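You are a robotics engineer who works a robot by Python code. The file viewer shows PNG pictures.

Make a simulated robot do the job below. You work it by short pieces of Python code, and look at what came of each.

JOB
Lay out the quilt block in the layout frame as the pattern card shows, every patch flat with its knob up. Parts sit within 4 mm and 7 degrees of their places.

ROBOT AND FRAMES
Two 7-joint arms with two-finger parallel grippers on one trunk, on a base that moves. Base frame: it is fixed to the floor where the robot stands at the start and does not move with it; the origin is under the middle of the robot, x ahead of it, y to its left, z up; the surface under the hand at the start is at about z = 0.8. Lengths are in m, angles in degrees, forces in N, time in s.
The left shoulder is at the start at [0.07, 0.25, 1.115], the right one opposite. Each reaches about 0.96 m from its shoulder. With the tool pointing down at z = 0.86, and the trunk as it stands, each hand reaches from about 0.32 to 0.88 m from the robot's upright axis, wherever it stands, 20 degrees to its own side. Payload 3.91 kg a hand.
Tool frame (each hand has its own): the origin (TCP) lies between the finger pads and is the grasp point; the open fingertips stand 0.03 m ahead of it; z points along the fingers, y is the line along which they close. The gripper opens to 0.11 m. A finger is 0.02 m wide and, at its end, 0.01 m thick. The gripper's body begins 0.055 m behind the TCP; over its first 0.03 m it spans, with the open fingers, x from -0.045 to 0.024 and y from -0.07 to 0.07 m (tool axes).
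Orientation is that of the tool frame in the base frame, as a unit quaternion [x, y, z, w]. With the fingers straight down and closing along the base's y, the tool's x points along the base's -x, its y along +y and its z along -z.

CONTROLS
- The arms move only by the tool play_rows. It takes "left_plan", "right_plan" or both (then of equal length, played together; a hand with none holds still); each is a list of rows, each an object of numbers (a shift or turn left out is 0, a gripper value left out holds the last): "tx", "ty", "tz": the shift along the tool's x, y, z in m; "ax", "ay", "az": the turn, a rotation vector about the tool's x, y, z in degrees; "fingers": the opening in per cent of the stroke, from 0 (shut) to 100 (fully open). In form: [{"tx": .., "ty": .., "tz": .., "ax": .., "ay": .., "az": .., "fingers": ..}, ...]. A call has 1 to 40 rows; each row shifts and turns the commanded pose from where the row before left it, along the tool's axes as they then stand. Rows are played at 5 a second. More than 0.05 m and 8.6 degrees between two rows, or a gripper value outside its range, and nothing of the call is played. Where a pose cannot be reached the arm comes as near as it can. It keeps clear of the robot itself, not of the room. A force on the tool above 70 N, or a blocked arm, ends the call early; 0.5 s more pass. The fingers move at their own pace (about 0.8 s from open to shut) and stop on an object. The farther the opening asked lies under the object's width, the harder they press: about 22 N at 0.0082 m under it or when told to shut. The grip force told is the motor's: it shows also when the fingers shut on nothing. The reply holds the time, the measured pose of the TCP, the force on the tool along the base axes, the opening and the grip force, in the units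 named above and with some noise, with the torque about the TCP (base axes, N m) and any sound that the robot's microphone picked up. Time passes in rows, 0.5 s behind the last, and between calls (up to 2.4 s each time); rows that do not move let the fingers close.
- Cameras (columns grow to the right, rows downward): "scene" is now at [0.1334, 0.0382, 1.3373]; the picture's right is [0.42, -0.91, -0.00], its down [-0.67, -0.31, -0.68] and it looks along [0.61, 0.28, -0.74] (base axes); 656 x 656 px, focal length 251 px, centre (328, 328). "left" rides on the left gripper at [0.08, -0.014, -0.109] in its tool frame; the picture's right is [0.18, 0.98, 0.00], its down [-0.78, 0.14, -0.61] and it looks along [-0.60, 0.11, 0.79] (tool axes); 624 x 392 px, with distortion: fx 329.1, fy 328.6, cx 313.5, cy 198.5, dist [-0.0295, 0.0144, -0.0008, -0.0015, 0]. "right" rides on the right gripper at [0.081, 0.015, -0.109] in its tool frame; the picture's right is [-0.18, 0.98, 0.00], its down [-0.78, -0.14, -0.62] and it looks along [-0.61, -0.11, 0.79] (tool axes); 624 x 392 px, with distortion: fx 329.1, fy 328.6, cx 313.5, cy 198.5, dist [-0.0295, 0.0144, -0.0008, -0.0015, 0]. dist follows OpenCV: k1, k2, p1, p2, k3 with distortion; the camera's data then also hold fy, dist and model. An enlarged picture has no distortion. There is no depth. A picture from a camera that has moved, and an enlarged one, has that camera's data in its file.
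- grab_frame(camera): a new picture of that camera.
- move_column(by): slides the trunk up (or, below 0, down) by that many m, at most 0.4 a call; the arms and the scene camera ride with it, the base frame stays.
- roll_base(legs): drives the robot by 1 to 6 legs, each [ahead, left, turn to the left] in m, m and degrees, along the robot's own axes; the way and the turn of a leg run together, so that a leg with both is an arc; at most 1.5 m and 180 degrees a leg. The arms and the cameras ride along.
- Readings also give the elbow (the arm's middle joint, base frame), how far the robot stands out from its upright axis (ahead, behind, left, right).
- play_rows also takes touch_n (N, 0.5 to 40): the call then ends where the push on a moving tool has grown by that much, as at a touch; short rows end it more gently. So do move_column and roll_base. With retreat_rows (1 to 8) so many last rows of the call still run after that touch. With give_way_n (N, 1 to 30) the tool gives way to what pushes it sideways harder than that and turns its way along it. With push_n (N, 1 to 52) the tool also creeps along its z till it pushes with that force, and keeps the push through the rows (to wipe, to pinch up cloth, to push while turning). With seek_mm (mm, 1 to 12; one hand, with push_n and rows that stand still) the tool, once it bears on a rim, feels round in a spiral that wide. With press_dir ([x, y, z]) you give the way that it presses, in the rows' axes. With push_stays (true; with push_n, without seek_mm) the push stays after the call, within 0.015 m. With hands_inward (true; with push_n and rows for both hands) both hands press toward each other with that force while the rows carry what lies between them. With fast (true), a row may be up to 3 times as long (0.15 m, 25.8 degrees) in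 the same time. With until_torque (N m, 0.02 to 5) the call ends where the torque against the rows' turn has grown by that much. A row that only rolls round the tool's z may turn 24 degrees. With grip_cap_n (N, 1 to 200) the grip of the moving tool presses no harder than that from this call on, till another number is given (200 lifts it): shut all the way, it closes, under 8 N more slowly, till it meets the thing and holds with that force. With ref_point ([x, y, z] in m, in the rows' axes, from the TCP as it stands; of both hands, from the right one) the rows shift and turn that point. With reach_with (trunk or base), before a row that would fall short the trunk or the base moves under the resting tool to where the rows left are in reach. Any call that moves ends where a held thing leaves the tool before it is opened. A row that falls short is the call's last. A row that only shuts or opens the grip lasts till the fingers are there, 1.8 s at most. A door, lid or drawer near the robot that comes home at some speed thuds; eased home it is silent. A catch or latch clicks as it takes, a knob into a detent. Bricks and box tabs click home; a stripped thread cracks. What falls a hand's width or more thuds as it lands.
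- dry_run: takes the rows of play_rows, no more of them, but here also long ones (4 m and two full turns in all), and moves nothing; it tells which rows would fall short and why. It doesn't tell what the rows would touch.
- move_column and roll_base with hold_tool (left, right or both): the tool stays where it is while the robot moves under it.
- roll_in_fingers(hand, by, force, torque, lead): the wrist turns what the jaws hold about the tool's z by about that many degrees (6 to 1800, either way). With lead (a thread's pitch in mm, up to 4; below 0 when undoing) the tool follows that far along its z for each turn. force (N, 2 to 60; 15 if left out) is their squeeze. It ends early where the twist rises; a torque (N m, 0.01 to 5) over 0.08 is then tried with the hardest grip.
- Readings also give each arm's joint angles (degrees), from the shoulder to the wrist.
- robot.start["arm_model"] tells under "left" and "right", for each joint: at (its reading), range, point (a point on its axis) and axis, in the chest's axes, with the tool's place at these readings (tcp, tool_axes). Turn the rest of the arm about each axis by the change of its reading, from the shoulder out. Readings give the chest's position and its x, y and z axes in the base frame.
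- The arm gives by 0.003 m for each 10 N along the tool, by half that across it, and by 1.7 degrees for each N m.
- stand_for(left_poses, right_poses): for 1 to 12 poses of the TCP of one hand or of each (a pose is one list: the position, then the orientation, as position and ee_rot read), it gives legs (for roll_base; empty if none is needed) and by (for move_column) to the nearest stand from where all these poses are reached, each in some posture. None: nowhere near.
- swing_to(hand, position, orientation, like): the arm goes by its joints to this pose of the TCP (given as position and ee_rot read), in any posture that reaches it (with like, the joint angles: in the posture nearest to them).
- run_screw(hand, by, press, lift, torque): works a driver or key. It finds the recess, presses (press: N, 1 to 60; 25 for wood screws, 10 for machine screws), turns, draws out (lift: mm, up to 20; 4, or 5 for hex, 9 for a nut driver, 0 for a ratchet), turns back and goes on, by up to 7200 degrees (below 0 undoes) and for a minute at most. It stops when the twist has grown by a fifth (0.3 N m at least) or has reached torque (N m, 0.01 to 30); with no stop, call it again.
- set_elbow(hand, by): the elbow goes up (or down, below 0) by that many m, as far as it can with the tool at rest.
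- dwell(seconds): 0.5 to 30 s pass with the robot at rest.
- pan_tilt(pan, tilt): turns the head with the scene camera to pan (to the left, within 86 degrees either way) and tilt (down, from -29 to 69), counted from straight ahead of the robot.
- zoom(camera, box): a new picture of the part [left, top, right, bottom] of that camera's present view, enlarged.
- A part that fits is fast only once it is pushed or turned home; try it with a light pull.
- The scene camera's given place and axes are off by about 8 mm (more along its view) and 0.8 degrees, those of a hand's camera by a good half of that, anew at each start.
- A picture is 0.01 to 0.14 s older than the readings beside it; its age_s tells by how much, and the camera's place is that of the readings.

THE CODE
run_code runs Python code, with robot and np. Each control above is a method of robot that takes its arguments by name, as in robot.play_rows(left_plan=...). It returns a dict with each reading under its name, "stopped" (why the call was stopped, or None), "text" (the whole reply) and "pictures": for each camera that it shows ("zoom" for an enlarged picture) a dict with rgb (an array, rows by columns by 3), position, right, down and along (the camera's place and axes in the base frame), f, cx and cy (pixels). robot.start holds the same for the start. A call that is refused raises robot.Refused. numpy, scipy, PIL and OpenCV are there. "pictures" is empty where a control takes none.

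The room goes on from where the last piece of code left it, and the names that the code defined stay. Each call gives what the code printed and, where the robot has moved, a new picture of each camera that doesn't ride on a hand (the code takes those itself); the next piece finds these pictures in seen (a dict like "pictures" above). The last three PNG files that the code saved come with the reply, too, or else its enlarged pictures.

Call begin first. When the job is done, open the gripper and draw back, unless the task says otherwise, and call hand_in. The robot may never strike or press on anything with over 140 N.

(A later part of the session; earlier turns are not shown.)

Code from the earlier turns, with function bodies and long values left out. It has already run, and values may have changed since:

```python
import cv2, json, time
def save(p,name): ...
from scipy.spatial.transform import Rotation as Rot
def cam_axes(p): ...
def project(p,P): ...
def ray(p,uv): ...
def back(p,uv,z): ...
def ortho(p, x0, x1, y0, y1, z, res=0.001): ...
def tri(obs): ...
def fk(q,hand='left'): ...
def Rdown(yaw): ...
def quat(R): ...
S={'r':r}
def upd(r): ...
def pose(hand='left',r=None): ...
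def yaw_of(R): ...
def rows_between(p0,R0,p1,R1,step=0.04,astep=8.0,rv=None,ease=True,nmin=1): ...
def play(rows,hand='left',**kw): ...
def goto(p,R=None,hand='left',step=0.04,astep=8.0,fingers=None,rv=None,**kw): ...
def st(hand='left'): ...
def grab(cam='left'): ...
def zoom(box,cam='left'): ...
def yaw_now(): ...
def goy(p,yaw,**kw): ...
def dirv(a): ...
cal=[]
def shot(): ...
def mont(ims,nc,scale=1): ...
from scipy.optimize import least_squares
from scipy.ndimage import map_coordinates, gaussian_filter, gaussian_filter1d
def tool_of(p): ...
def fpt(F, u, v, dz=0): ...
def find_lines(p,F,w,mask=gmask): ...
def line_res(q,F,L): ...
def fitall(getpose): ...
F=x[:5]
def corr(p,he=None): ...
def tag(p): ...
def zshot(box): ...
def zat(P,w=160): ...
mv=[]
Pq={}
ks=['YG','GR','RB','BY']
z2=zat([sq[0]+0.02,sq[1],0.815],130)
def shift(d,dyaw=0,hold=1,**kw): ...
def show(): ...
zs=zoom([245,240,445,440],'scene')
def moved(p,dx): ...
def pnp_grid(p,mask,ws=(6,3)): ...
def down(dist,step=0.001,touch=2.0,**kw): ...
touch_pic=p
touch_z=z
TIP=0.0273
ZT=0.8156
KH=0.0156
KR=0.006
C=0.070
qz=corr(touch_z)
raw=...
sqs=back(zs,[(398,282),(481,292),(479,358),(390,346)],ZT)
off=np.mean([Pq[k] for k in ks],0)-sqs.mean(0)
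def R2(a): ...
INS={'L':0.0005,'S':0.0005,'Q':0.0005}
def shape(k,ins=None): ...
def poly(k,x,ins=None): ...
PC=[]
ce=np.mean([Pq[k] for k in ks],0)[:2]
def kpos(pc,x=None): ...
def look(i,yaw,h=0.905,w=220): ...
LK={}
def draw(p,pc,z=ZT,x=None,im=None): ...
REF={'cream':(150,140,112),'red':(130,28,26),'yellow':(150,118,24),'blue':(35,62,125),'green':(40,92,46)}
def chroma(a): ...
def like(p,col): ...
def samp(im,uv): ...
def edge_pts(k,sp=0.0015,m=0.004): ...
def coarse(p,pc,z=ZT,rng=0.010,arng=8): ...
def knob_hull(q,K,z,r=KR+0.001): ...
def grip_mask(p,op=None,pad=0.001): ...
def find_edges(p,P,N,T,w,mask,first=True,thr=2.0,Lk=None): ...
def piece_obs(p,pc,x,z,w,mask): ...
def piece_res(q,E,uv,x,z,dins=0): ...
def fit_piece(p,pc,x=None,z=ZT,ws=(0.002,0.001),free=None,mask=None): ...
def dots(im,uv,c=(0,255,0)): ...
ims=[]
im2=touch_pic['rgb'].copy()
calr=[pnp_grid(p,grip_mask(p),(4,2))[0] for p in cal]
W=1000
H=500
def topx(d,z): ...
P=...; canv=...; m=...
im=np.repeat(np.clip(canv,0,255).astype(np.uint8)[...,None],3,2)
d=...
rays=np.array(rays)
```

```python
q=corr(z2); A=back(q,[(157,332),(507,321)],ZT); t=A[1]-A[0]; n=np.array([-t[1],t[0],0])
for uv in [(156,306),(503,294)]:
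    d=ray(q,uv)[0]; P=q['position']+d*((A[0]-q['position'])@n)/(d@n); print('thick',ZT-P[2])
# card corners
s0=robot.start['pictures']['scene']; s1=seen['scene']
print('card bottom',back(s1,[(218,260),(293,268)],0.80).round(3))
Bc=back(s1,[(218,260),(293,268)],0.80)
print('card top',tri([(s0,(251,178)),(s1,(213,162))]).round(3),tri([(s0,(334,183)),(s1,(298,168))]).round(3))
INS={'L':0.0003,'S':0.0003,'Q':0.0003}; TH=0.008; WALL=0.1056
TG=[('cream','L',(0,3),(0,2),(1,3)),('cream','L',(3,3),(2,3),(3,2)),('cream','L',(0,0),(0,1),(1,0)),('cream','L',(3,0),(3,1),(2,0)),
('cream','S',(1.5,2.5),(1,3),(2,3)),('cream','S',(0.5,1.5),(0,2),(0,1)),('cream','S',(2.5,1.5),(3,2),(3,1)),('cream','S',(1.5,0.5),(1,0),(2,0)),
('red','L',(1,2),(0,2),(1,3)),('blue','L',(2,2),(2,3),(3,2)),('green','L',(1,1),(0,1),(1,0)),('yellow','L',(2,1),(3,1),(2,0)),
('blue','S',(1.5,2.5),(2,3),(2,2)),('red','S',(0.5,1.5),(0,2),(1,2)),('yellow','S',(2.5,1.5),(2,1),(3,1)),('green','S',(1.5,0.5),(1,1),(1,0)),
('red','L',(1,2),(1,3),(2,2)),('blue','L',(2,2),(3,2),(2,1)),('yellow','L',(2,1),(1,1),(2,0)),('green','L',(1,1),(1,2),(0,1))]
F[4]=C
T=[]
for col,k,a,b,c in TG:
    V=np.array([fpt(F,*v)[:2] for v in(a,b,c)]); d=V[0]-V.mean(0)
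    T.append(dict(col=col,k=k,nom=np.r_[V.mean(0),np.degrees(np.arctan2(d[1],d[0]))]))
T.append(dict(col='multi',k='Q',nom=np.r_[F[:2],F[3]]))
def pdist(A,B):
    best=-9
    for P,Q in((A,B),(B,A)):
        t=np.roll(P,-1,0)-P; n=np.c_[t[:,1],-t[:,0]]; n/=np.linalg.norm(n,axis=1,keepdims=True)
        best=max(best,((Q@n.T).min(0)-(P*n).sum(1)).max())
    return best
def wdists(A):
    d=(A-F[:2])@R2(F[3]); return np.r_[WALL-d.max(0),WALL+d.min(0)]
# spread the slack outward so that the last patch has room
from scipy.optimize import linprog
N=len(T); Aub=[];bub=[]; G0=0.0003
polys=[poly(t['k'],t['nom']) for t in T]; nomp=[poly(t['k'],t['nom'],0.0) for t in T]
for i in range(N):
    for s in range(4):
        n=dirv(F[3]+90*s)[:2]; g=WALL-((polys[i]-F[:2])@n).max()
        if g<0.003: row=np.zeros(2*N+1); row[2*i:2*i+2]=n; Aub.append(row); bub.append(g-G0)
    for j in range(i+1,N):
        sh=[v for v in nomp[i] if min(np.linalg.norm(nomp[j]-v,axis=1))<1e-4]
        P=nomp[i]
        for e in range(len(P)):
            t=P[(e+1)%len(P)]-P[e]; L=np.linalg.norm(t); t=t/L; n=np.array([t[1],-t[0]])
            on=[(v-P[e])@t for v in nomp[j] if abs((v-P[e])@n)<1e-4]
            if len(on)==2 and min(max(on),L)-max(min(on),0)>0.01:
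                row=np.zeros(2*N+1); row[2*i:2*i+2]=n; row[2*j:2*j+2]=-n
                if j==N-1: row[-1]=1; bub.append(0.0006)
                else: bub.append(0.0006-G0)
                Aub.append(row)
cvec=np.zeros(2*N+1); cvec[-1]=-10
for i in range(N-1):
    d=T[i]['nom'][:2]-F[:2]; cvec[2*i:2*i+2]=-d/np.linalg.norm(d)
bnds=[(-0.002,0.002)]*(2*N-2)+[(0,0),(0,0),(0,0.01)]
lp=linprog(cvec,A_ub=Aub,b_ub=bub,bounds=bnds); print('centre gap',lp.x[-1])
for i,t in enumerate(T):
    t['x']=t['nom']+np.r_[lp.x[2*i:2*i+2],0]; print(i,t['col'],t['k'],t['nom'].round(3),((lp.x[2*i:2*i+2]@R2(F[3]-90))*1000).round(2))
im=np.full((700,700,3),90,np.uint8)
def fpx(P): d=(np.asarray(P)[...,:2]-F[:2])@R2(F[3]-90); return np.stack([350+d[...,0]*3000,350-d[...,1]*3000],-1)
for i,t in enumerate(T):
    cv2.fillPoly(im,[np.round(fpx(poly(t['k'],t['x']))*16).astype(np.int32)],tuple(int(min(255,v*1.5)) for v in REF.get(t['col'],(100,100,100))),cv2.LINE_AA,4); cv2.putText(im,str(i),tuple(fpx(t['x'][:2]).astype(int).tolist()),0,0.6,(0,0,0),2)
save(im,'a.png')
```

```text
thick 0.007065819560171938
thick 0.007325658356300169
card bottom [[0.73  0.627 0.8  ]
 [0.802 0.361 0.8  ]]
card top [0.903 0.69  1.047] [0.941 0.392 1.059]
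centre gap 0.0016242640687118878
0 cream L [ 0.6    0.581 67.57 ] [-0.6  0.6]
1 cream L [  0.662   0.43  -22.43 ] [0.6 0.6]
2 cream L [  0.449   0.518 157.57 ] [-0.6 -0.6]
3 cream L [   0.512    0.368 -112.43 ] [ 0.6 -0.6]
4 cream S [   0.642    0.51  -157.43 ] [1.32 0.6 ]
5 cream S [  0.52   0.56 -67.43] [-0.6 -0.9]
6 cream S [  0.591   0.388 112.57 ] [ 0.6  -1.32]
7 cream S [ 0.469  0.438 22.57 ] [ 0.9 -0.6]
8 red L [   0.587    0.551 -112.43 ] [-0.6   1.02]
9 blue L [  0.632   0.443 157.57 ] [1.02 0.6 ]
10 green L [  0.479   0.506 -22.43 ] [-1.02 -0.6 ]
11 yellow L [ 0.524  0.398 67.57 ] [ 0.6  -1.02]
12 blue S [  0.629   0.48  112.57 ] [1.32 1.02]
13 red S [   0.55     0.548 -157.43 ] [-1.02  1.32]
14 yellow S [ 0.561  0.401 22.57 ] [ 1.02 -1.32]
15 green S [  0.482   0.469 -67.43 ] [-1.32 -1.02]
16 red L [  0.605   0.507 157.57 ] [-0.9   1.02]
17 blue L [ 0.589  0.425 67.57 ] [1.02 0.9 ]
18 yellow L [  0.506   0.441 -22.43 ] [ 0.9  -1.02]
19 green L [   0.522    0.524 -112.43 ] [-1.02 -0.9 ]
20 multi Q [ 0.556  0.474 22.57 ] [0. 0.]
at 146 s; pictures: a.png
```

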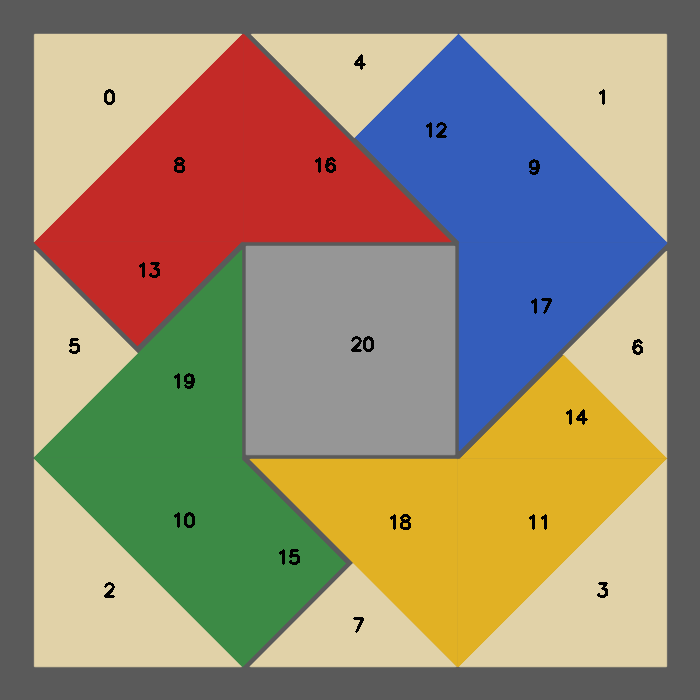

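```python
TH=0.0071
ZF=F[2]; ZP=ZF+TH
placed={}   # target index -> dict(col,k,kn,x)
FE={'floor':[0.1056,0.0],'wall':[0.1056,0.0067],'outer':[0.1235,0.0095]}
f3=lambda a,zz=0:np.c_[a,np.full(len(a),zz)]
def prism(q,m,pc,x,ztop,pad=0.001,knob=True,body=True):
    if body:
        V=poly(pc['k'],x,-pad); P=np.vstack([f3(V,ztop),f3(V,ztop-TH)])
        if ((P-q['position'])@q['along']).min()>0.02: cv2.fillConvexPoly(m,cv2.convexHull(np.round(project(q,P)).astype(np.int32)),0)
    if knob and (np.r_[kpos(pc,x),ztop+KH]-q['position'])@q['along']>0.03: cv2.fillConvexPoly(m,knob_hull(q,kpos(pc,x),ztop),0)
def masks(p,held=None):
    q=corr(p); m=grip_mask(p)
    for pc in placed.values(): prism(q,m,pc,pc['x'],ZP,body=False)
    mk=m.copy()
    if held is not None: prism(q,m,held[0],held[1],held[2],0.0015)
    mf=m.copy()
    for pc in placed.values(): prism(q,mf,pc,pc['x'],ZP,0.0005,knob=False)
    return mk,m,mf   # knobs+gripper ; + held ; + laid patches
def frame_obs(p,w,held=None,pieces=True,skip=()):
    q=corr(p); mk,m,mf=masks(p,held); O=[]; c=np.array(F[:3])   # rows: u,v,z,px,py,nx,ny,type
    def add(uv,z,P,n,ty):
        if len(uv): O.append(np.c_[uv,np.full(len(uv),z),P[:,:2],n[:,:2],np.full(len(uv),ty)])
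    if p['f']<400:
        L=find_lines(p,F,max(2,w*2000),mf)
        if len(L):
            li=L[:,0].astype(int); n=np.where((li<2)[:,None],dirv(F[3]-90),dirv(F[3])); add(L[:,1:],ZF,c+n*(np.array([-.5,.5,-.5,.5])[li]*C)[:,None],n,0)
    for sd in range(4):
        n=dirv(F[3]+90*sd); t=dirv(F[3]+90*sd+90); cd=(q['position']-c)@n; cz=q['position'][2]-ZF
        for ty,(nm,(d,z)) in enumerate(FE.items()):
            sl=(cd-d)/cz
            if nm=='floor' and sl>-0.2: continue
            if nm=='wall' and not(0.05<sl<0.8): continue
            if nm=='outer' and sl>-0.03: continue
            ts=np.arange(-d+0.008,d-0.008,0.003); P=c+[0,0,z]+d*n+ts[:,None]*t
            P=P[(P-q['position'])@q['along']>0.05]
            if not len(P): continue
            Nn=np.tile(n,(len(P),1))
            i,uv=find_edges(p,P,Nn,np.tile(t,(len(P),1)),w,m if nm=='outer' else mf,first=False,thr=4)
            add(uv,ZF+z,P[i],Nn[i],ty+1)
    if pieces:
        for j,pc in placed.items():
            if j in skip or (np.r_[pc['x'][:2],ZP]-q['position'])@q['along']<0.06: continue
            E,uv=piece_obs(p,pc,pc['x'],ZP,w,m); R=R2(pc['x'][2]); add(uv,ZP,E[:,1:3]@R.T+pc['x'][:2],E[:,3:5]@R.T,10+j)
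    return np.vstack(O) if O else np.zeros((0,8))
def obs_res(q,O):
    d=ray(q,O[:,:2]); o=q['position']; P=o+d*((O[:,2]-o[2])/d[:,2])[:,None]
    return ((P[:,:2]-O[:,3:5])*O[:,5:7]).sum(1)*1000
def prep(p):
    if 'g' not in p: p['g']=cv2.GaussianBlur(p['rgb'].astype(np.float32),(0,0),0.7)
    for col in list(REF)+['multi']:
        if 'L'+col not in p: p['L'+col]=like(p,col)
    return p
def locate(ps,heldf=None,ws=(0.003,0.0012,0.0008),pieces=True,skip=(),pw=0.5):
    """ps: pictures from one pose. returns the pictures with the tool pose mended"""
    dx=np.zeros(6); ps=[prep(p) for p in ps]
    for k,w in enumerate(ws):
        cur=[moved(p,dx) for p in ps]
        Os=[frame_obs(p,w,heldf(p) if heldf else None,pieces,skip) for p in cur]
        def fn(d): return np.concatenate([obs_res(corr(moved(p,d)),O)*np.where(O[:,7]>=10,pw,1) for p,O in zip(ps,Os) if len(O)]+[np.zeros(0)])
        fs=0.6 if k==0 else 0.2
        def full(d):
            r=fn(d); return np.r_[np.sign(r)*fs*np.sqrt(np.log1p((r/fs)**2))/0.3,d[:3]/0.001,d[3:]/0.002]
        s=least_squares(full,dx,x_scale=0.001); dx=s.x
    r=fn(dx); ty=np.concatenate([O[:,7] for O in Os])
    J=s.jac; cov=np.linalg.inv(J.T@J)
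    return [moved(p,dx) for p in ps],dict(dx=dx,Os=Os,r=r,ty=ty,med=np.median(abs(r)) if len(r) else 9,n=int((abs(r)<0.3).sum()),sd=np.sqrt(np.diag(cov))[:3]*1000)
# refine the edge models
Oall=[(corr(p),frame_obs(p,0.001)) for p in calr]
for ty,nm in enumerate(FE):
    def fn(v):
        out=[]
        for q,O in Oall:
            O=O[O[:,7]==ty+1].copy()
            if len(O): O[:,2]+=v[1]; out.append(obs_res(q,O)-v[0]*1000)
        return np.concatenate(out)
    s=least_squares(fn,[0,0],loss='cauchy',f_scale=0.15,x_scale=0.001); print(nm,(s.x*1000).round(2),len(s.fun),np.median(abs(s.fun)).round(3),np.mean(abs(s.fun)>0.4).round(2))
    FE[nm]=[FE[nm][0]+s.x[0],FE[nm][1]+s.x[1]]
for p,q in zip(cal,calr):
    t0=time.time(); (pp,),inf=locate([p]); print(((pp['tp']-q['tp'])*1000).round(2),inf['n'],len(inf['r']),inf['med'].round(3),inf['sd'].round(2),round(time.time()-t0,1))
```

```text
floor [-0.19  0.42] 1229 0.082 0.03
wall [-0.28 -0.32] 135 0.069 0.01
outer [ 0.11 -0.08] 1274 0.103 0.04
[-0.03  0.17 -0.06] 449 449 0.046 [0.09 0.09 0.05] 0.6
[-0.06 -0.    0.03] 423 431 0.043 [0.09 0.08 0.06] 0.5
[0.06 0.02 0.07] 343 371 0.039 [0.09 0.08 0.08] 0.5
[ 0.   -0.06 -0.08] 378 385 0.051 [0.1  0.09 0.07] 0.5
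[ 0.07 -0.14  0.03] 389 392 0.041 [0.1  0.09 0.06] 0.6
[ 0.04 -0.05 -0.01] 302 302 0.044 [0.07 0.06 0.04] 0.4
[ 0.04 -0.05 -0.03] 283 283 0.037 [0.06 0.07 0.04] 0.5
[0.02 0.03 0.01] 322 324 0.034 [0.06 0.05 0.04] 0.5
[-0.04  0.01  0.08] 301 318 0.032 [0.05 0.06 0.04] 0.5
[-0.05  0.01 -0.01] 306 306 0.04 [0.05 0.07 0.04] 0.5
[-0.34 -0.   -0.11] 606 619 0.059 [0.09 0.12 0.07] 0.5
[ 0.08 -0.21  0.04] 318 329 0.046 [0.1  0.11 0.07] 0.5
[-0.01  0.11 -0.21] 382 384 0.052 [0.07 0.1  0.1 ] 0.5
[ 0.1  -0.1  -0.13] 447 458 0.064 [0.09 0.06 0.1 ] 0.5
at 146 s; pictures: none, as the robot has not moved
```

```python
wrap=lambda a:(a+180)%360-180
def j7off(P):
    d=np.asarray(P[:2])-[0.213,0.155]; return 74-(np.linalg.norm(d)-0.31)*100-np.degrees(np.arctan2(d[1],d[0]))
def fing_clear(K,yaw,knobs,op):
    if not len(knobs): return 1
    d=abs((np.array(knobs)-K)@R2(yaw))-[0.010,op/2+0.011]
    return (np.linalg.norm(np.maximum(d,0),axis=1)+np.minimum(d.max(1),0)).min()-KR
used=set(); OPK=0.024; OPR=0.019
def plan(i,j):
    pc=PC[i]; t=T[j]; Kp=kpos(pc); Kt=kpos(pc,t['x']); D0=wrap(t['x'][2]-pc['x'][2]); best=(1e9,)
    kn_t=[kpos(q) for q in placed.values()]; kn_p=[kpos(q) for k,q in enumerate(PC) if k!=i and k not in used]
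    for D in(D0,D0-360,D0+360):
        for yp in np.arange(-170,140,5.):
            yk=yp-D
            if abs(yk+j7off(Kp))>145 or abs(yp+j7off(Kt))>145: continue
            c1=fing_clear(Kt,yp,kn_t,OPR); c2=fing_clear(Kp,yk,kn_p,OPK)
            fb=np.array([[a,b] for a in(-.01,.01) for b in(-.0205,.0205)])@R2(yp).T+Kt; c3=wdists(fb).min()+0.002
            cost=max(0,0.008-c1)*3000+max(0,0.010-c2)*2000+max(0,-c3)*2000+abs(D)/90
            for K,y in((Kp,yk),(Kt,yp)):   # hand camera away from the card
                cam=K-0.09*dirv(y)[:2]; a,b=Bc[:,:2]; s=np.clip((cam-a)@(b-a)/((b-a)@(b-a)),0,1); cost+=max(0,0.13-np.linalg.norm(cam-a-s*(b-a)))*100
            cost+=(max(0,abs(yk+j7off(Kp))-100)+max(0,abs(yp+j7off(Kt))-100))/30
            v=(Kt+0.03*dirv(yp)[:2]-F[:2]); cost+=-0.5*(abs(np.sin(np.radians(2*(yp-F[3])))))
            if cost<best[0]: best=(cost,yk,yp,c1,c2,c3)
    return best
ZTR=0.895; GZ=0.0035
def pct(op): return op/0.11*100
def aim(i,first=False):
    pc=PC[i]; p=zat(np.r_[pc['x'][:2],ZT],290)
    x=coarse(p,pc)[0] if first else pc['x']
    f=fit_piece(p,pc,x,ws=(0.003,0.0015,0.001)); f['p']=p
    print(' aim',i,'moved',((f['x']-pc['x'])*[1000,1000,1]).round(1),'rms %.3f'%f['rms'],f['n'],f['nb'])
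    return f
def approach(i,yk):
    pc=PC[i]; p0,_=pose()
    if p0[2]<ZTR-0.005: goy([p0[0],p0[1],ZTR],yaw_now())
    goy(np.r_[kpos(pc),ZTR],yk,fingers=pct(OPK),hold=1)
    f=aim(i,True); assert f['rms']<0.15 and (f['n']>8).sum()>=3 and f['nb']<0.3*f['n'].sum(), 'poor fit'
    pc['x']=f['x']; return f
def rel(d,dyaw=0,step=0.01,level=False,**kw):
    p,R=pose(); R1=Rdown(yaw_of(R)+dyaw) if level else Rot.from_euler('z',dyaw,degrees=True).as_matrix()@R
    rows=rows_between(p,R,p+np.asarray(d,float),R1,step,6.0,ease=False)
    if 'touch_n' not in kw: rows+=[{}]
    return play(rows,**kw)
for i in(7,13,17,0): print(i,[np.round(plan(i,j),3).tolist() for j in range(4)])
i,j=13,0
_,yk,yp,*_=plan(i,j)
f=approach(i,yk); st()
p,R=pose(); rel(np.r_[kpos(PC[i])-p[:2],0.866-p[2]],level=True); f2=aim(i); show(); print(kpos(PC[i],f2['x']))
save(mont([dots(draw(g['p'],PC[i],x=g['x']),g['uv']) for g in(f,f2)],2),'a.png')
```

```text
7 [[0.318, 53.459, -20.0, 1.0, 0.065, 0.001], [3.374, 98.459, -65.0, 1.0, 0.057, 0.002], [-0.314, -36.541, -20.0, 1.0, 0.057, 0.001], [0.686, -41.541, 65.0, 1.0, 0.057, 0.001]]
13 [[1.698, -127.626, 70.0, 1.0, 0.025, 0.001], [0.698, -127.626, -20.0, 1.0, 0.025, 0.001], [0.35, -32.626, -105.0, 1.0, 0.026, 0.0], [-0.302, -37.626, -20.0, 1.0, 0.027, 0.001]]
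17 [[1.705, -128.316, 70.0, 1.0, 0.056, 0.001], [0.705, -128.316, -20.0, 1.0, 0.056, 0.001], [0.342, -33.316, -105.0, 1.0, 0.056, 0.0], [-0.295, -38.316, -20.0, 1.0, 0.054, 0.001]]
0 [[1.03, 12.821, 105.0, 1.0, 0.046, 0.001], [-0.474, 62.821, 65.0, 1.0, 0.048, 0.001], [1.683, 67.821, -110.0, 1.0, 0.049, 0.001], [0.478, 62.821, -25.0, 1.0, 0.048, 0.001]]
 aim 13 moved [-0.7  0.3  0. ] rms 0.163 [41 60 31] 0
Traceback (most recent call last):
  File "code24", line 48, in <module>
    f=approach(i,yk); st()
  File "code24", line 38, in approach
    f=aim(i,True); assert f['rms']<0.15 and (f['n']>8).sum()>=3 and f['nb']<0.3*f['n'].sum(), 'poor fit'
                          ^^^^^^^^^^^^^^^^^^^^^^^^^^^^^^^^^^^^^^^^^^^^^^^^^^^^^^^^^^^^^^^^^^
AssertionError: poor fit
at 150 s; pictures: scene, 216_zoom.png
```

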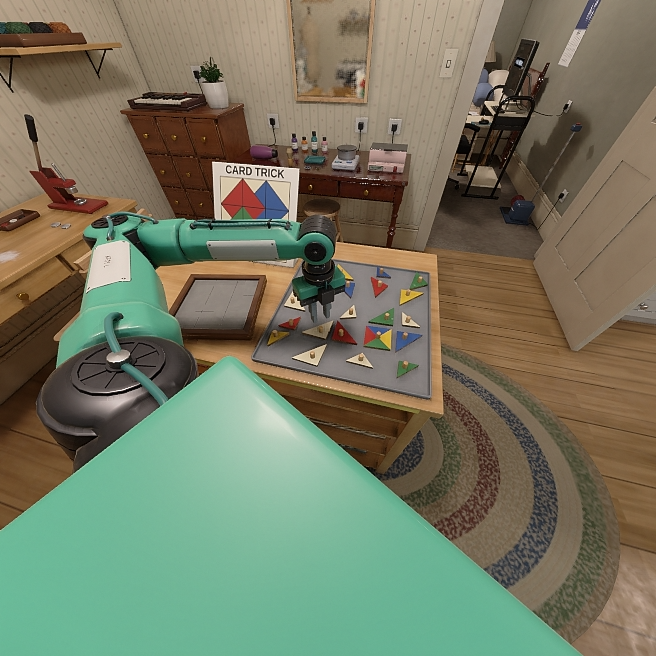

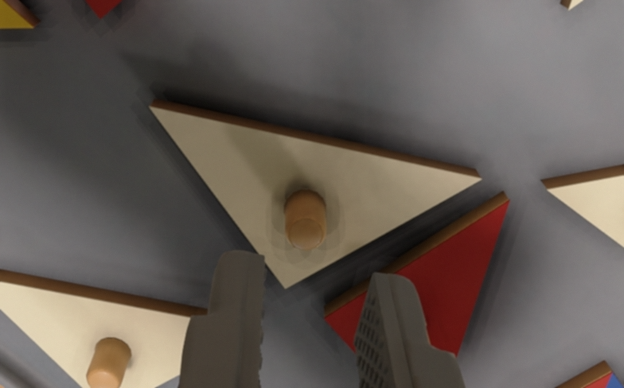

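```python
def aim(i,first=False):
    pc=PC[i]; p=zat(np.r_[pc['x'][:2],ZT],290)
    x=coarse(p,pc)[0] if first else pc['x']
    f=fit_piece(p,pc,x,ws=(0.003,0.0015,0.001),free='ins'); f['p']=p
    print(' aim',i,'moved',((f['x']-pc['x'])*[1000,1000,1]).round(1),'dins %.2f rms %.3f'%(f['ex']*1000,f['rms']),f['n'],f['nb'])
    return f
i,j=13,0
f=aim(i,True); PC[i]['x']=f['x']
p,R=pose(); rel(np.r_[kpos(PC[i])-p[:2],0.866-p[2]],level=True); f2=aim(i); show(); print(kpos(PC[i],f2['x']))
save(mont([dots(draw(g['p'],PC[i],x=g['x']),g['uv']) for g in(f,f2)],2),'a.png')
```

```text
aim 13 moved [-0.9  0.4 -0. ] dins -0.13 rms 0.016 [41 60 31] 0
 aim 13 moved [ 0.7 -0.5 -0.1] dins -0.10 rms 0.018 [26 60 20] 0
[589.9 146.9 863.8] yaw -128.05 [-0.05  0.1 ] [66.6, 73.0, -75.0, 127.2, 79.9, -88.1, -59.5] [0.0858, -0.0719, 1.1207]
[0.58925515 0.14716287]
at 151 s; pictures: scene, a.png
```

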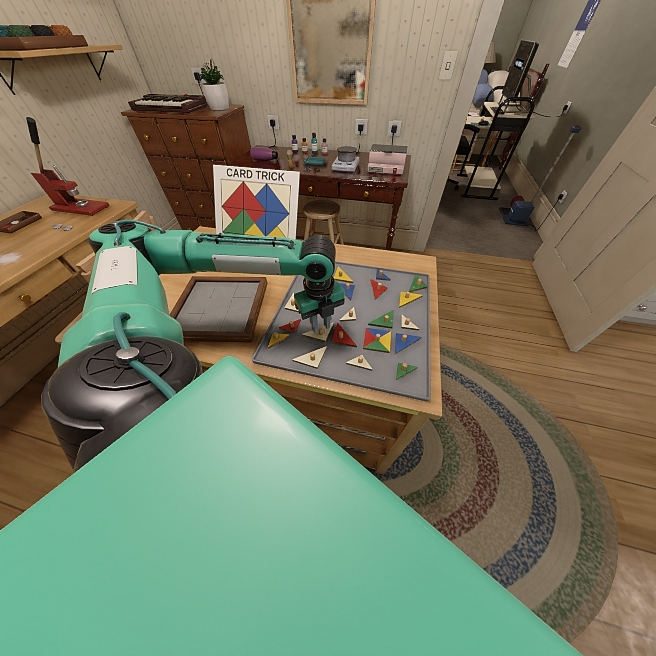

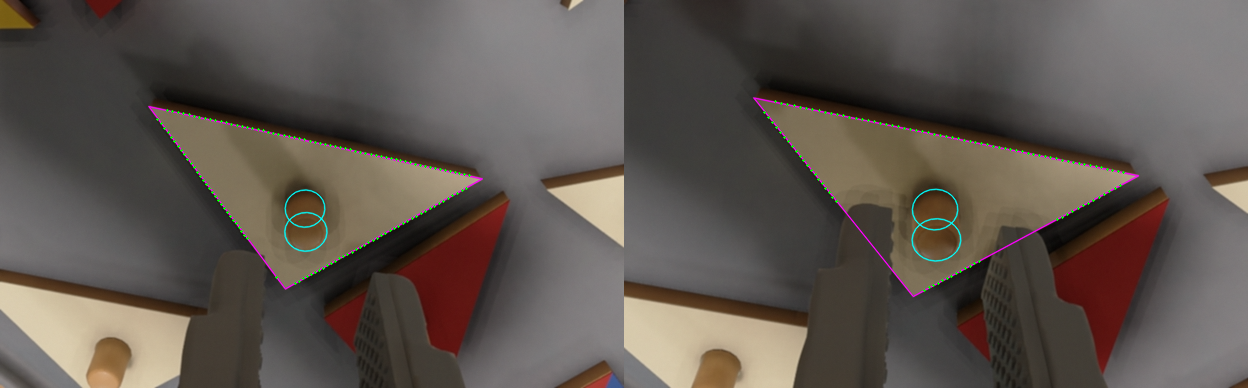

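```python
H={}
def held_at(p):
    P=p['tp']+p['tR']@H['o']; return (H['pc'],np.r_[P[:2],yaw_of(p['tR'])+H['dth']],P[2])
def measure_held(p,free='ins',ws=(0.002,0.001),z=None):
    pc,x,z0=held_at(p); z=z0 if z is None else z
    if z!=z0:   # slide along the sight line
        o=corr(p)['position']; P=np.r_[x[:2],z0]; P=o+(P-o)*(z-o[2])/(z0-o[2]); x=np.r_[P[:2],x[2]]
    f=fit_piece(p,pc,x,z,ws=ws,free=free)
    if f is not None and f['n'].sum()>25 and (f['n']>=4).sum()>=2:
        H['o']=p['tR'].T@(np.r_[f['x'][:2],f['z']]-p['tp']); H['dth']=f['x'][2]-yaw_of(p['tR'])
    else: print('HELD FIT POOR',None if f is None else f['n'])
    return f
def hbox(w=340):
    p=tag(dict(cal[0])); pc,x,z=held_at(p); uv=project(corr(p),f3(poly(pc['k'],x),z)); c=(uv.min(0)+uv.max(0))/2; h=w*392/624
    l=np.clip(c[0]-w/2,0,624-w); t=np.clip(c[1]-h/2,0,392-h); return [l,t,l+w,t+h]
def hinfo(f):
    K=H['o'][:2]+(np.diag([-1,1])@R2(H['dth'])@H['pc']['kn'])
    print(' held: knob in tool',(K*1000).round(1),'top z %.1f'%(H['o'][2]*1000),'dth %.2f'%wrap(H['dth']),'ex %.2f rms %.3f'%(f['ex']*1000,f['rms']),f['n'],f['nb'],'open',S['r']['left_opening'],S['r']['left_grasp_force'])
def grip(i,x):
    pc=PC[i]; p,R=pose()
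    r=rel(np.r_[kpos(pc,x)-p[:2],ZT+GZ+TIP-p[2]],step=0.004,touch_n=5); show()
    assert not r['stopped']
    r=play([{'fingers':0.},{},{}]); print(' grip',r['left_opening'],r['left_grasp_force'],r['left_force'])
    assert 0.007<r['left_opening']<0.015
    p,R=pose(); H.clear(); H.update(pc=pc,i=i,dth=x[2]-yaw_of(R))
    H['o']=R.T@(np.r_[x[:2],ZT]-p)
    z=zshot(hbox()); f=measure_held(z,ws=(0.003,0.0015,0.001)); hinfo(f); a=dots(draw(z,pc,f['z'],f['x']),f['uv'])
    r=rel([0,0,0.012],step=0.004); r=rel([0,0,ZTR-pose()[0][2]],step=0.02); used.add(i)
    z=zshot(hbox()); f=measure_held(z); hinfo(f)
    return a,dots(draw(z,pc,f['z'],f['x']),f['uv'])
ims=grip(i,f2['x']); save(mont(ims,2),'a.png'); st()
```

```text
[588.6 146.6 847.6] yaw -128.05 [0.16 0.2 ] [64.9, 72.8, -75.9, 126.9, 77.9, -86.4, -59.3] [0.0856, -0.0719, 1.1208]
 grip 0.0107 21.3 [0.7, -0.4, -0.5]
 held: knob in tool [1.  0.1] top z 31.7 dth -2.26 ex -0.12 rms 0.027 [20 58 23] 0 open 0.0107 21.3
 held: knob in tool [0.9 0.3] top z 31.7 dth -1.88 ex -0.02 rms 0.107 [19 59 23] 3 open 0.0107 22.3
left p [0.5889 0.1485 0.896 ] yaw -127.8 tilt [-0.0018  0.0036] q [68.9, 73.5, -72.1, 128.1, 83.6, -91.8, -59.3] open 0.0107 gf 22.3 F [0.2, 0.3, -0.5] chest [0.0857, -0.0718, 1.1207]
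at 156 s; pictures: scene, a.png
```

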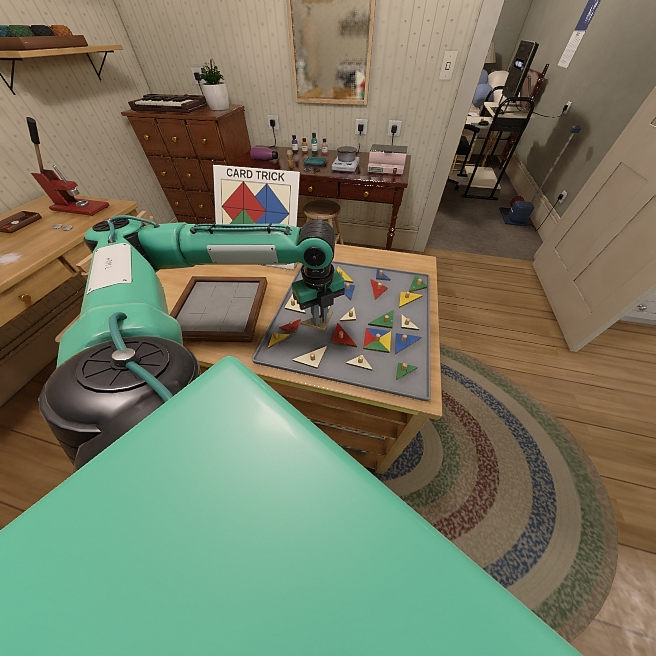

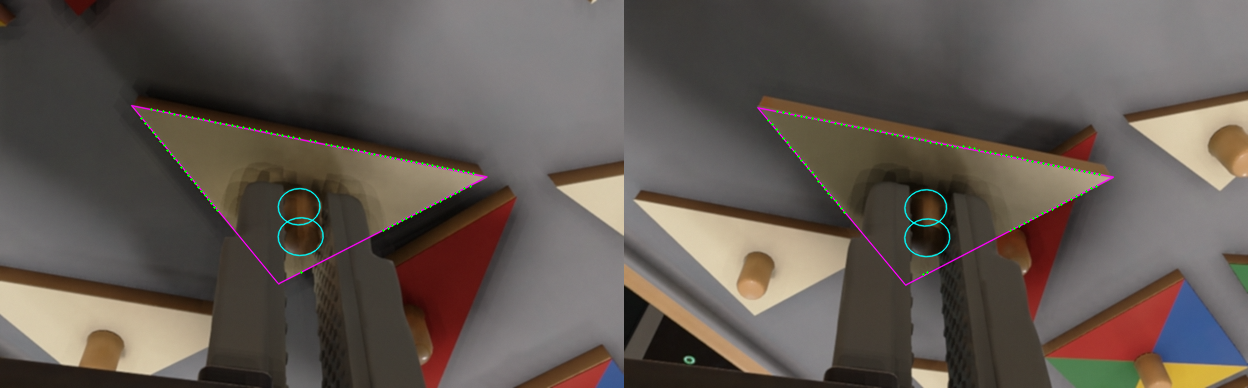

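```python
def entry(j,want=0.002):
    t=T[j]; others=[poly(q['k'],q['x']) for q in placed.values() if np.linalg.norm(q['x'][:2]-t['x'][:2])<0.11]
    def cl(d):
        A=poly(t['k'],t['x']+np.r_[d,0]); return min([wdists(A).min()]+[pdist(A,B) for B in others])
    best=(-9,None,None)
    for rr in np.arange(0,0.0071,0.0005):
        for a in np.arange(0,360,11.25):
            d=rr*dirv(F[3]+a)[:2]; c=cl(d); s=min(c,want)-0.08*rr
            if s>best[0]: best=(s,d,c)
    return best[1],best[2]
def sense(z=None,verbose=True):
    """locate the hand and the held patch against the frame"""
    w=tag(grab()); zz=zshot(hbox())
    (w,zz),inf=locate([w,zz],held_at)
    f=measure_held(zz,z=z); pc,x,zt=held_at(zz)
    if verbose: print(' sense dx',(inf['dx'][:3]*1000).round(1),'n',inf['n'],len(inf['r']),'sd',inf['sd'].round(2),'| fit rms %.2f'%f['rms'],f['n'],f['nb'],'ins %.2f'%(f['ex']*1000),'| under %.1f'%((zt-ZP)*1000),'F',S['r']['left_force'])
    return dict(w=w,z=zz,inf=inf,f=f,x=x,zt=zt)
def vis(s):
    out=[]
    for p,O in zip((s['w'],s['z']),s['inf']['Os']):
        im=p['rgb'].copy(); r=obs_res(corr(p),O) if len(O) else np.zeros(0); dots(im,O[abs(r)<0.3,:2],(0,255,255)); dots(im,O[abs(r)>=0.3,:2],(255,0,0)); out.append(im)
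    dots(out[1],s['f']['uv']); return out
def err(s,xt):
    e=xt-s['x']; e[2]=wrap(e[2]); return e
def move_piece(s,xt,dz=0,**kw):
    """move so that the held patch goes from s['x'] to xt"""
    e=err(s,xt); tp=s['z']['tp'][:2]; new=xt[:2]+R2(e[2])@(tp-s['x'][:2])
    return rel(np.r_[new-tp,dz],e[2],**kw)
HOV=0.0135
def carry(j,yp):
    d,c=entry(j); xe=T[j]['x']+np.r_[d,0]; print(' entry',(d@R2(F[3]-90)*1000).round(1),'clear %.2f'%(c*1000))
    yaw=yp+wrap(xe[2]-H['dth']-yp); o=Rdown(yaw)@H['o']
    p,_=pose(); goy([p[0],p[1],0.905],yaw_now()) if p[2]<0.89 else None
    goy(np.r_[xe[:2]-o[:2],0.905],yaw,hold=1)
    goy(np.r_[xe[:2]-o[:2],ZP+0.027-o[2]],yaw,hold=1)
    return xe
xe=carry(j,yp); show()
s=sense(); print((err(s,xe)*[1000,1000,1]).round(2))
move_piece(s,xe,ZP+HOV-s['zt'],level=True); s2=sense(); print((err(s2,xe)*[1000,1000,1]).round(2)); show()
save(mont(vis(s)+vis(s2),2),'a.png')
f=s2['f']; rr=piece_res(corr(s2['z']),f['E'],f['uv'],f['x'],f['z'],f['ex'])
for e in range(3): print(rr[f['E'][:,0]==e].round(2))
```

```text
entry [ 1.8 -1.8] clear 2.07
[603.2 584.1 887.5] yaw 69.38 [-0.19 -0.13] [67.5, 105.0, -80.7, 88.1, 96.3, -77.9, 67.3] [0.0832, -0.0702, 1.1197]
 sense dx [-0.3 -0.2 -0.8] n 245 245 sd [0.11 0.12 0.11] | fit rms 0.03 [19 60 23] 0 ins -0.16 | under 25.4 F [0.2, 0.1, 1.0]
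[-1.75  0.12  0.4 ]
 sense dx [0.6 0.5 0.5] n 238 240 sd [0.1 0.1 0.1] | fit rms 0.03 [19 60 23] 0 ins -0.16 | under 14.6 F [0.0, -0.2, 0.2]
[-0.15  0.91 -0.16]
[600.4 582.6 875.4] yaw 69.80 [0.19 0.13] [66.9, 105.2, -81.9, 88.6, 96.3, -75.6, 68.0] [0.0833, -0.0701, 1.1197]
[-0.    0.    0.01  0.01 -0.01  0.    0.01  0.    0.01  0.01  0.   -0.
  0.01 -0.   -0.01 -0.01 -0.01 -0.   -0.03]
[-0.03 -0.02  0.   -0.02 -0.01 -0.   -0.02 -0.01 -0.   -0.    0.   -0.01
 -0.01 -0.01 -0.02 -0.01 -0.01 -0.02 -0.02 -0.01 -0.01  0.    0.03  0.02
  0.02  0.04  0.04  0.04  0.07  0.08  0.06  0.06  0.04  0.06  0.07  0.06
  0.04  0.01  0.   -0.   -0.   -0.   -0.01 -0.02 -0.02 -0.03 -0.02 -0.03
 -0.03 -0.03 -0.03 -0.02 -0.02 -0.02 -0.01 -0.03 -0.03 -0.03 -0.03 -0.03]
[-0.1  -0.09 -0.06 -0.05 -0.05 -0.03 -0.02 -0.02 -0.    0.01  0.03  0.02
  0.02  0.02  0.03  0.03  0.03  0.03  0.03  0.03  0.03  0.03  0.04]
at 164 s; pictures: scene, a.png
```

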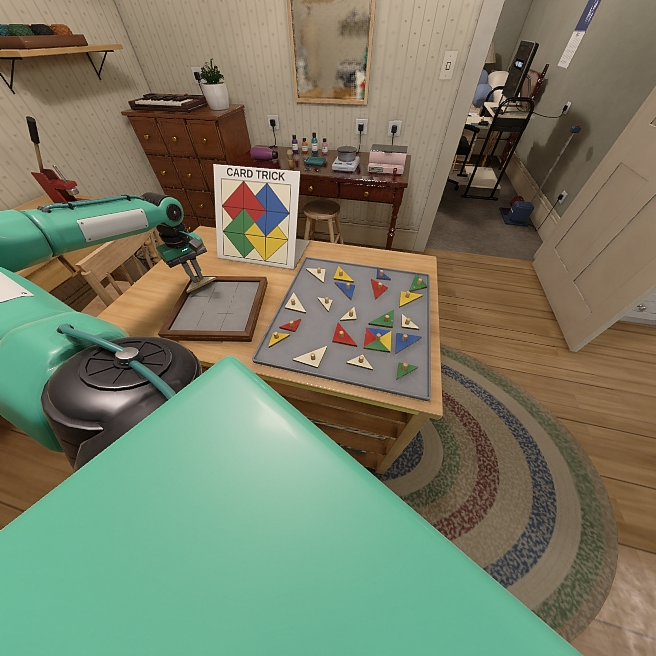

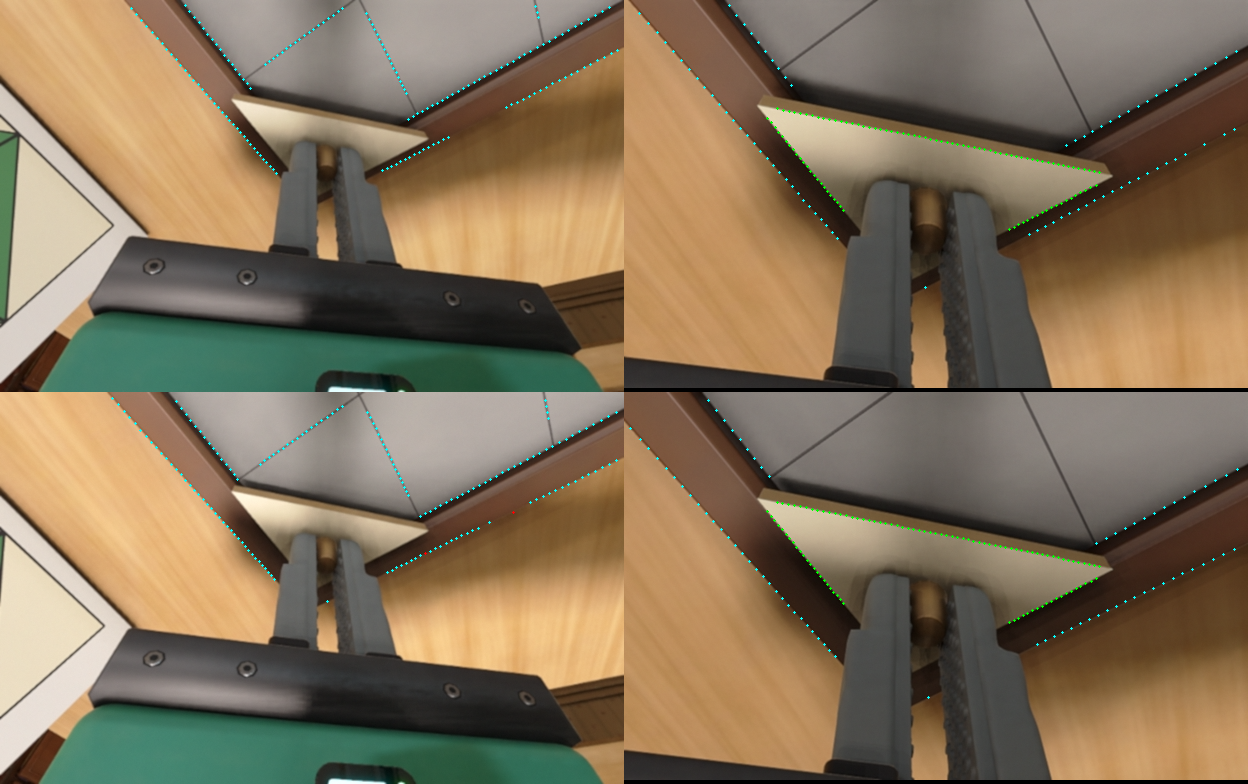

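```python
def fe(e): return np.r_[e[:2]@R2(F[3]-90)*1000,e[2]].round(2)
def lower(s,xe):
    e=err(s,xe); h=s['zt']-ZP
    move_piece(s,xe,-(h-0.0115))
    r=down(0.0115+0.003,0.001,2.5)
    s=sense(); print(' lowered: err',fe(err(s,xe))); return s
s3=lower(s2,xe)
s3=sense(z=ZP)
move_piece(s3,T[j]['x'],0.0003,step=0.001); s4=sense(); print(fe(err(s4,T[j]['x'])))
save(mont(vis(s3)+vis(s4),2),'a.png')
```

```text
STOPPED: stopped in row 14 (left hand): the force on the tool changed by as much as was asked; the commanded pose now lies on the row's line, as far along as the tool got
 sense dx [ 0.6 -0.4  0.6] n 219 222 sd [0.08 0.09 0.09] | fit rms 0.02 [19 60 23] 0 ins -0.17 | under 0.3 F [-0.1, 0.7, 0.8]
 lowered: err [ 0.81  0.05 -0.16]
 sense dx [ 0.6 -0.4  0.6] n 220 223 sd [0.08 0.09 0.09] | fit rms 0.02 [19 60 23] 0 ins -0.21 | under 0.0 F [-0.1, 0.7, 0.8]
 sense dx [-0.  -0.3 -0.4] n 221 223 sd [0.08 0.09 0.1 ] | fit rms 0.02 [19 60 23] 0 ins -0.21 | under 0.1 F [-0.6, 0.4, 0.9]
[-0.58  0.31  0.25]
at 168 s; pictures: scene, a.png
```

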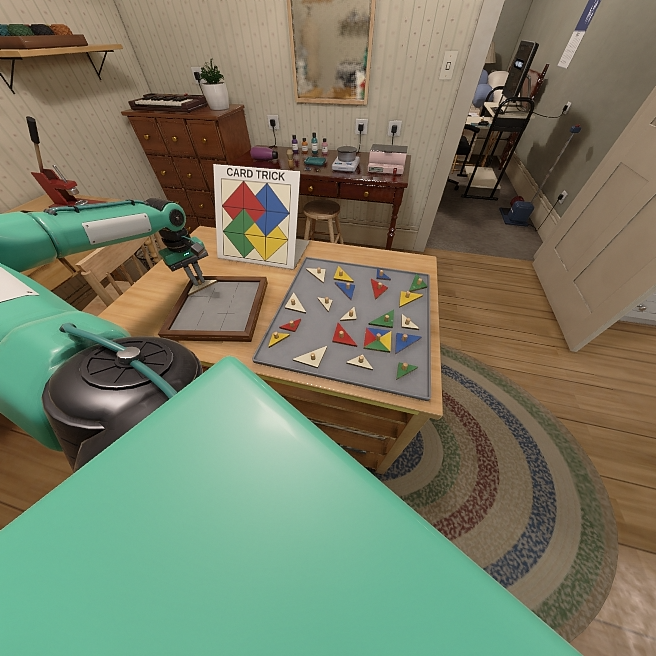

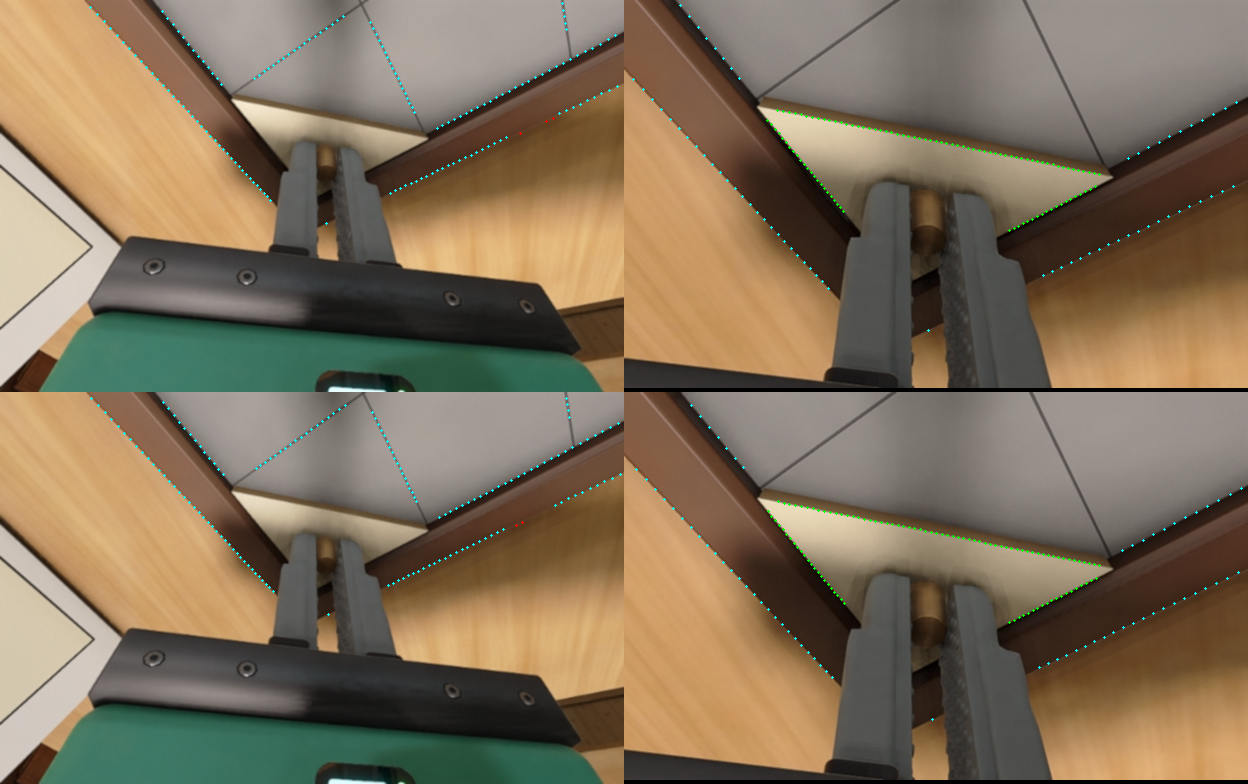

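```python
def mforce():
    r=S['r']; return np.array(r.get('left_mean force',r['left_force']))
d,c=entry(j); u=-d/np.linalg.norm(d)
xt=T[j]['x']+np.r_[u*0.0011,0]
move_piece(s4,xt,0,step=0.001); upd(robot.dwell(seconds=1)); s5=sense(); print(fe(s5['x']-T[j]['nom']),mforce(),(s5['inf']['dx']*1000).round(1))
save(mont(vis(s5),2),'a.png')
```

```text
sense dx [0.4 0.7 0.8] n 221 223 sd [0.08 0.09 0.1 ] | fit rms 0.02 [19 60 23] 0 ins -0.19 | under 0.1 F [-2.4, -1.2, 0.3]
[-0.82  0.92 -0.15] [-1.37 -1.4   0.94] [ 0.4  0.7  0.8  3.7  0.6 -2.9]
at 170 s; pictures: scene, a.png
```

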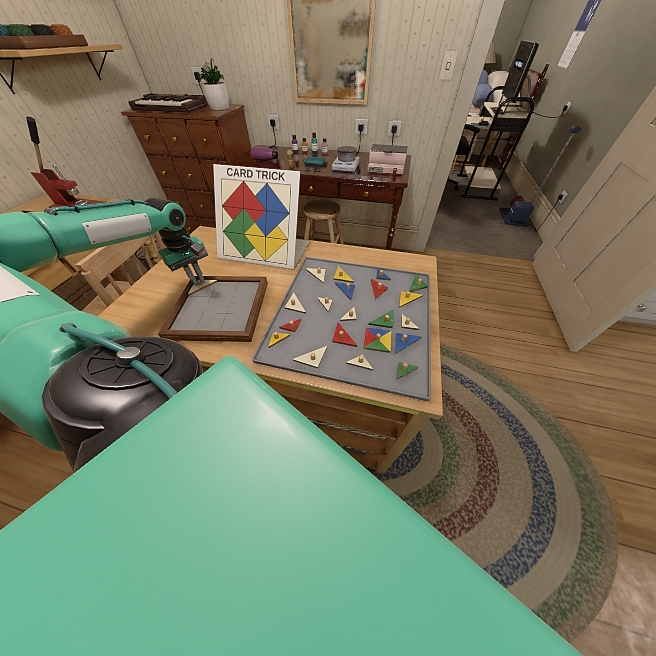

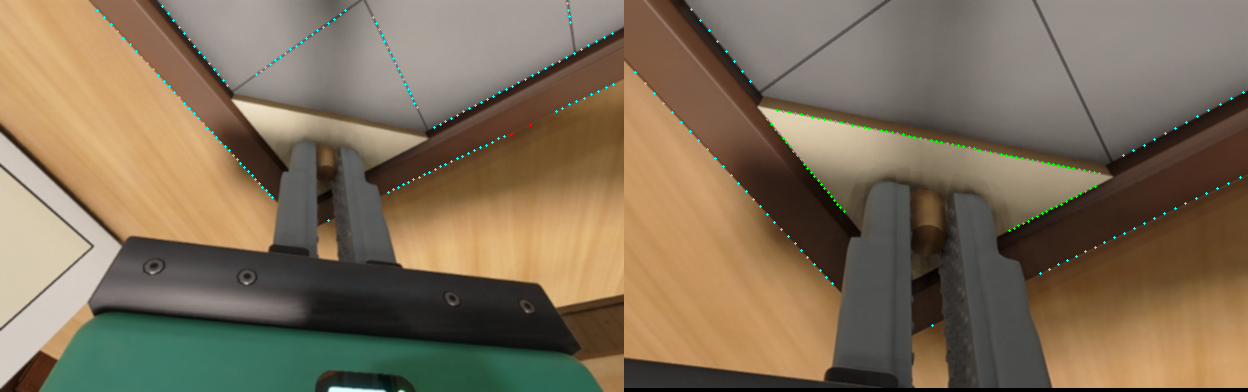

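```python
def release(j,s):
    r=play([{'fingers':pct(OPR)},{}]); 
    placed[j]=dict(col=H['pc']['col'],k=H['pc']['k'],kn=H['pc']['kn'],x=s['x'].copy())
    r=rel([0,0,0.016],step=0.004); r=rel([0,0,0.910-pose()[0][2]],step=0.02); H.clear()
def survey(j=None,w=300,upd_all=True,verbose=True):
    ps=[tag(grab())]
    if j is not None: ps.append(zat(np.r_[placed[j]['x'][:2],ZP],w))
    ps,inf=locate(ps,None,skip=(j,),pw=0.3)
    out=[]
    for k,pc in placed.items():
        best=None
        for p in ps[::-1]:
            if (np.r_[pc['x'][:2],ZP]-corr(p)['position'])@corr(p)['along']<0.06: continue
            mk=masks(p)[0]; f=fit_piece(p,pc,z=ZP,ws=(0.0015,0.0008) if k==j else (0.001,0.0006),free='ins',mask=mk)
            if f is not None and f['n'].min()>=10 and f['rms']<0.14 and f['nb']<0.2*f['n'].sum() and -0.00035<f['ex']<0.00025: best=f; break
        if best is not None:
            mvd=fe(best['x']-pc['x'])
            if k==j or np.linalg.norm(mvd[:2])>0.25: out.append('%d: off %s moved %s ins %.2f'%(k,fe(best['x']-T[k]['nom']),mvd,best['ex']*1000))
            if k==j or (upd_all and p['f']>400) or np.linalg.norm(mvd[:2])>0.3: pc['x']=best['x']
        elif k==j: out.append('%d: NO FIT %s'%(k,None if f is None else (f['n'],f['nb'],round(f['rms'],2),round(f['ex']*1000,2))))
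    if verbose: print(' survey dx',(inf['dx'][:3]*1000).round(1),'n',inf['n'],len(inf['r']),'|',' ; '.join(out))
    return ps
release(j,s5); ps=survey(j); save(mont([ps[0],ps[1]],2),'a.png')
```

```text
survey dx [ 0.3  0.5 -0.7] n 222 237 | 0: off [-0.69  0.81 -0.01] moved [ 0.13 -0.11  0.15] ins -0.10
at 173 s; pictures: scene, a.png
```

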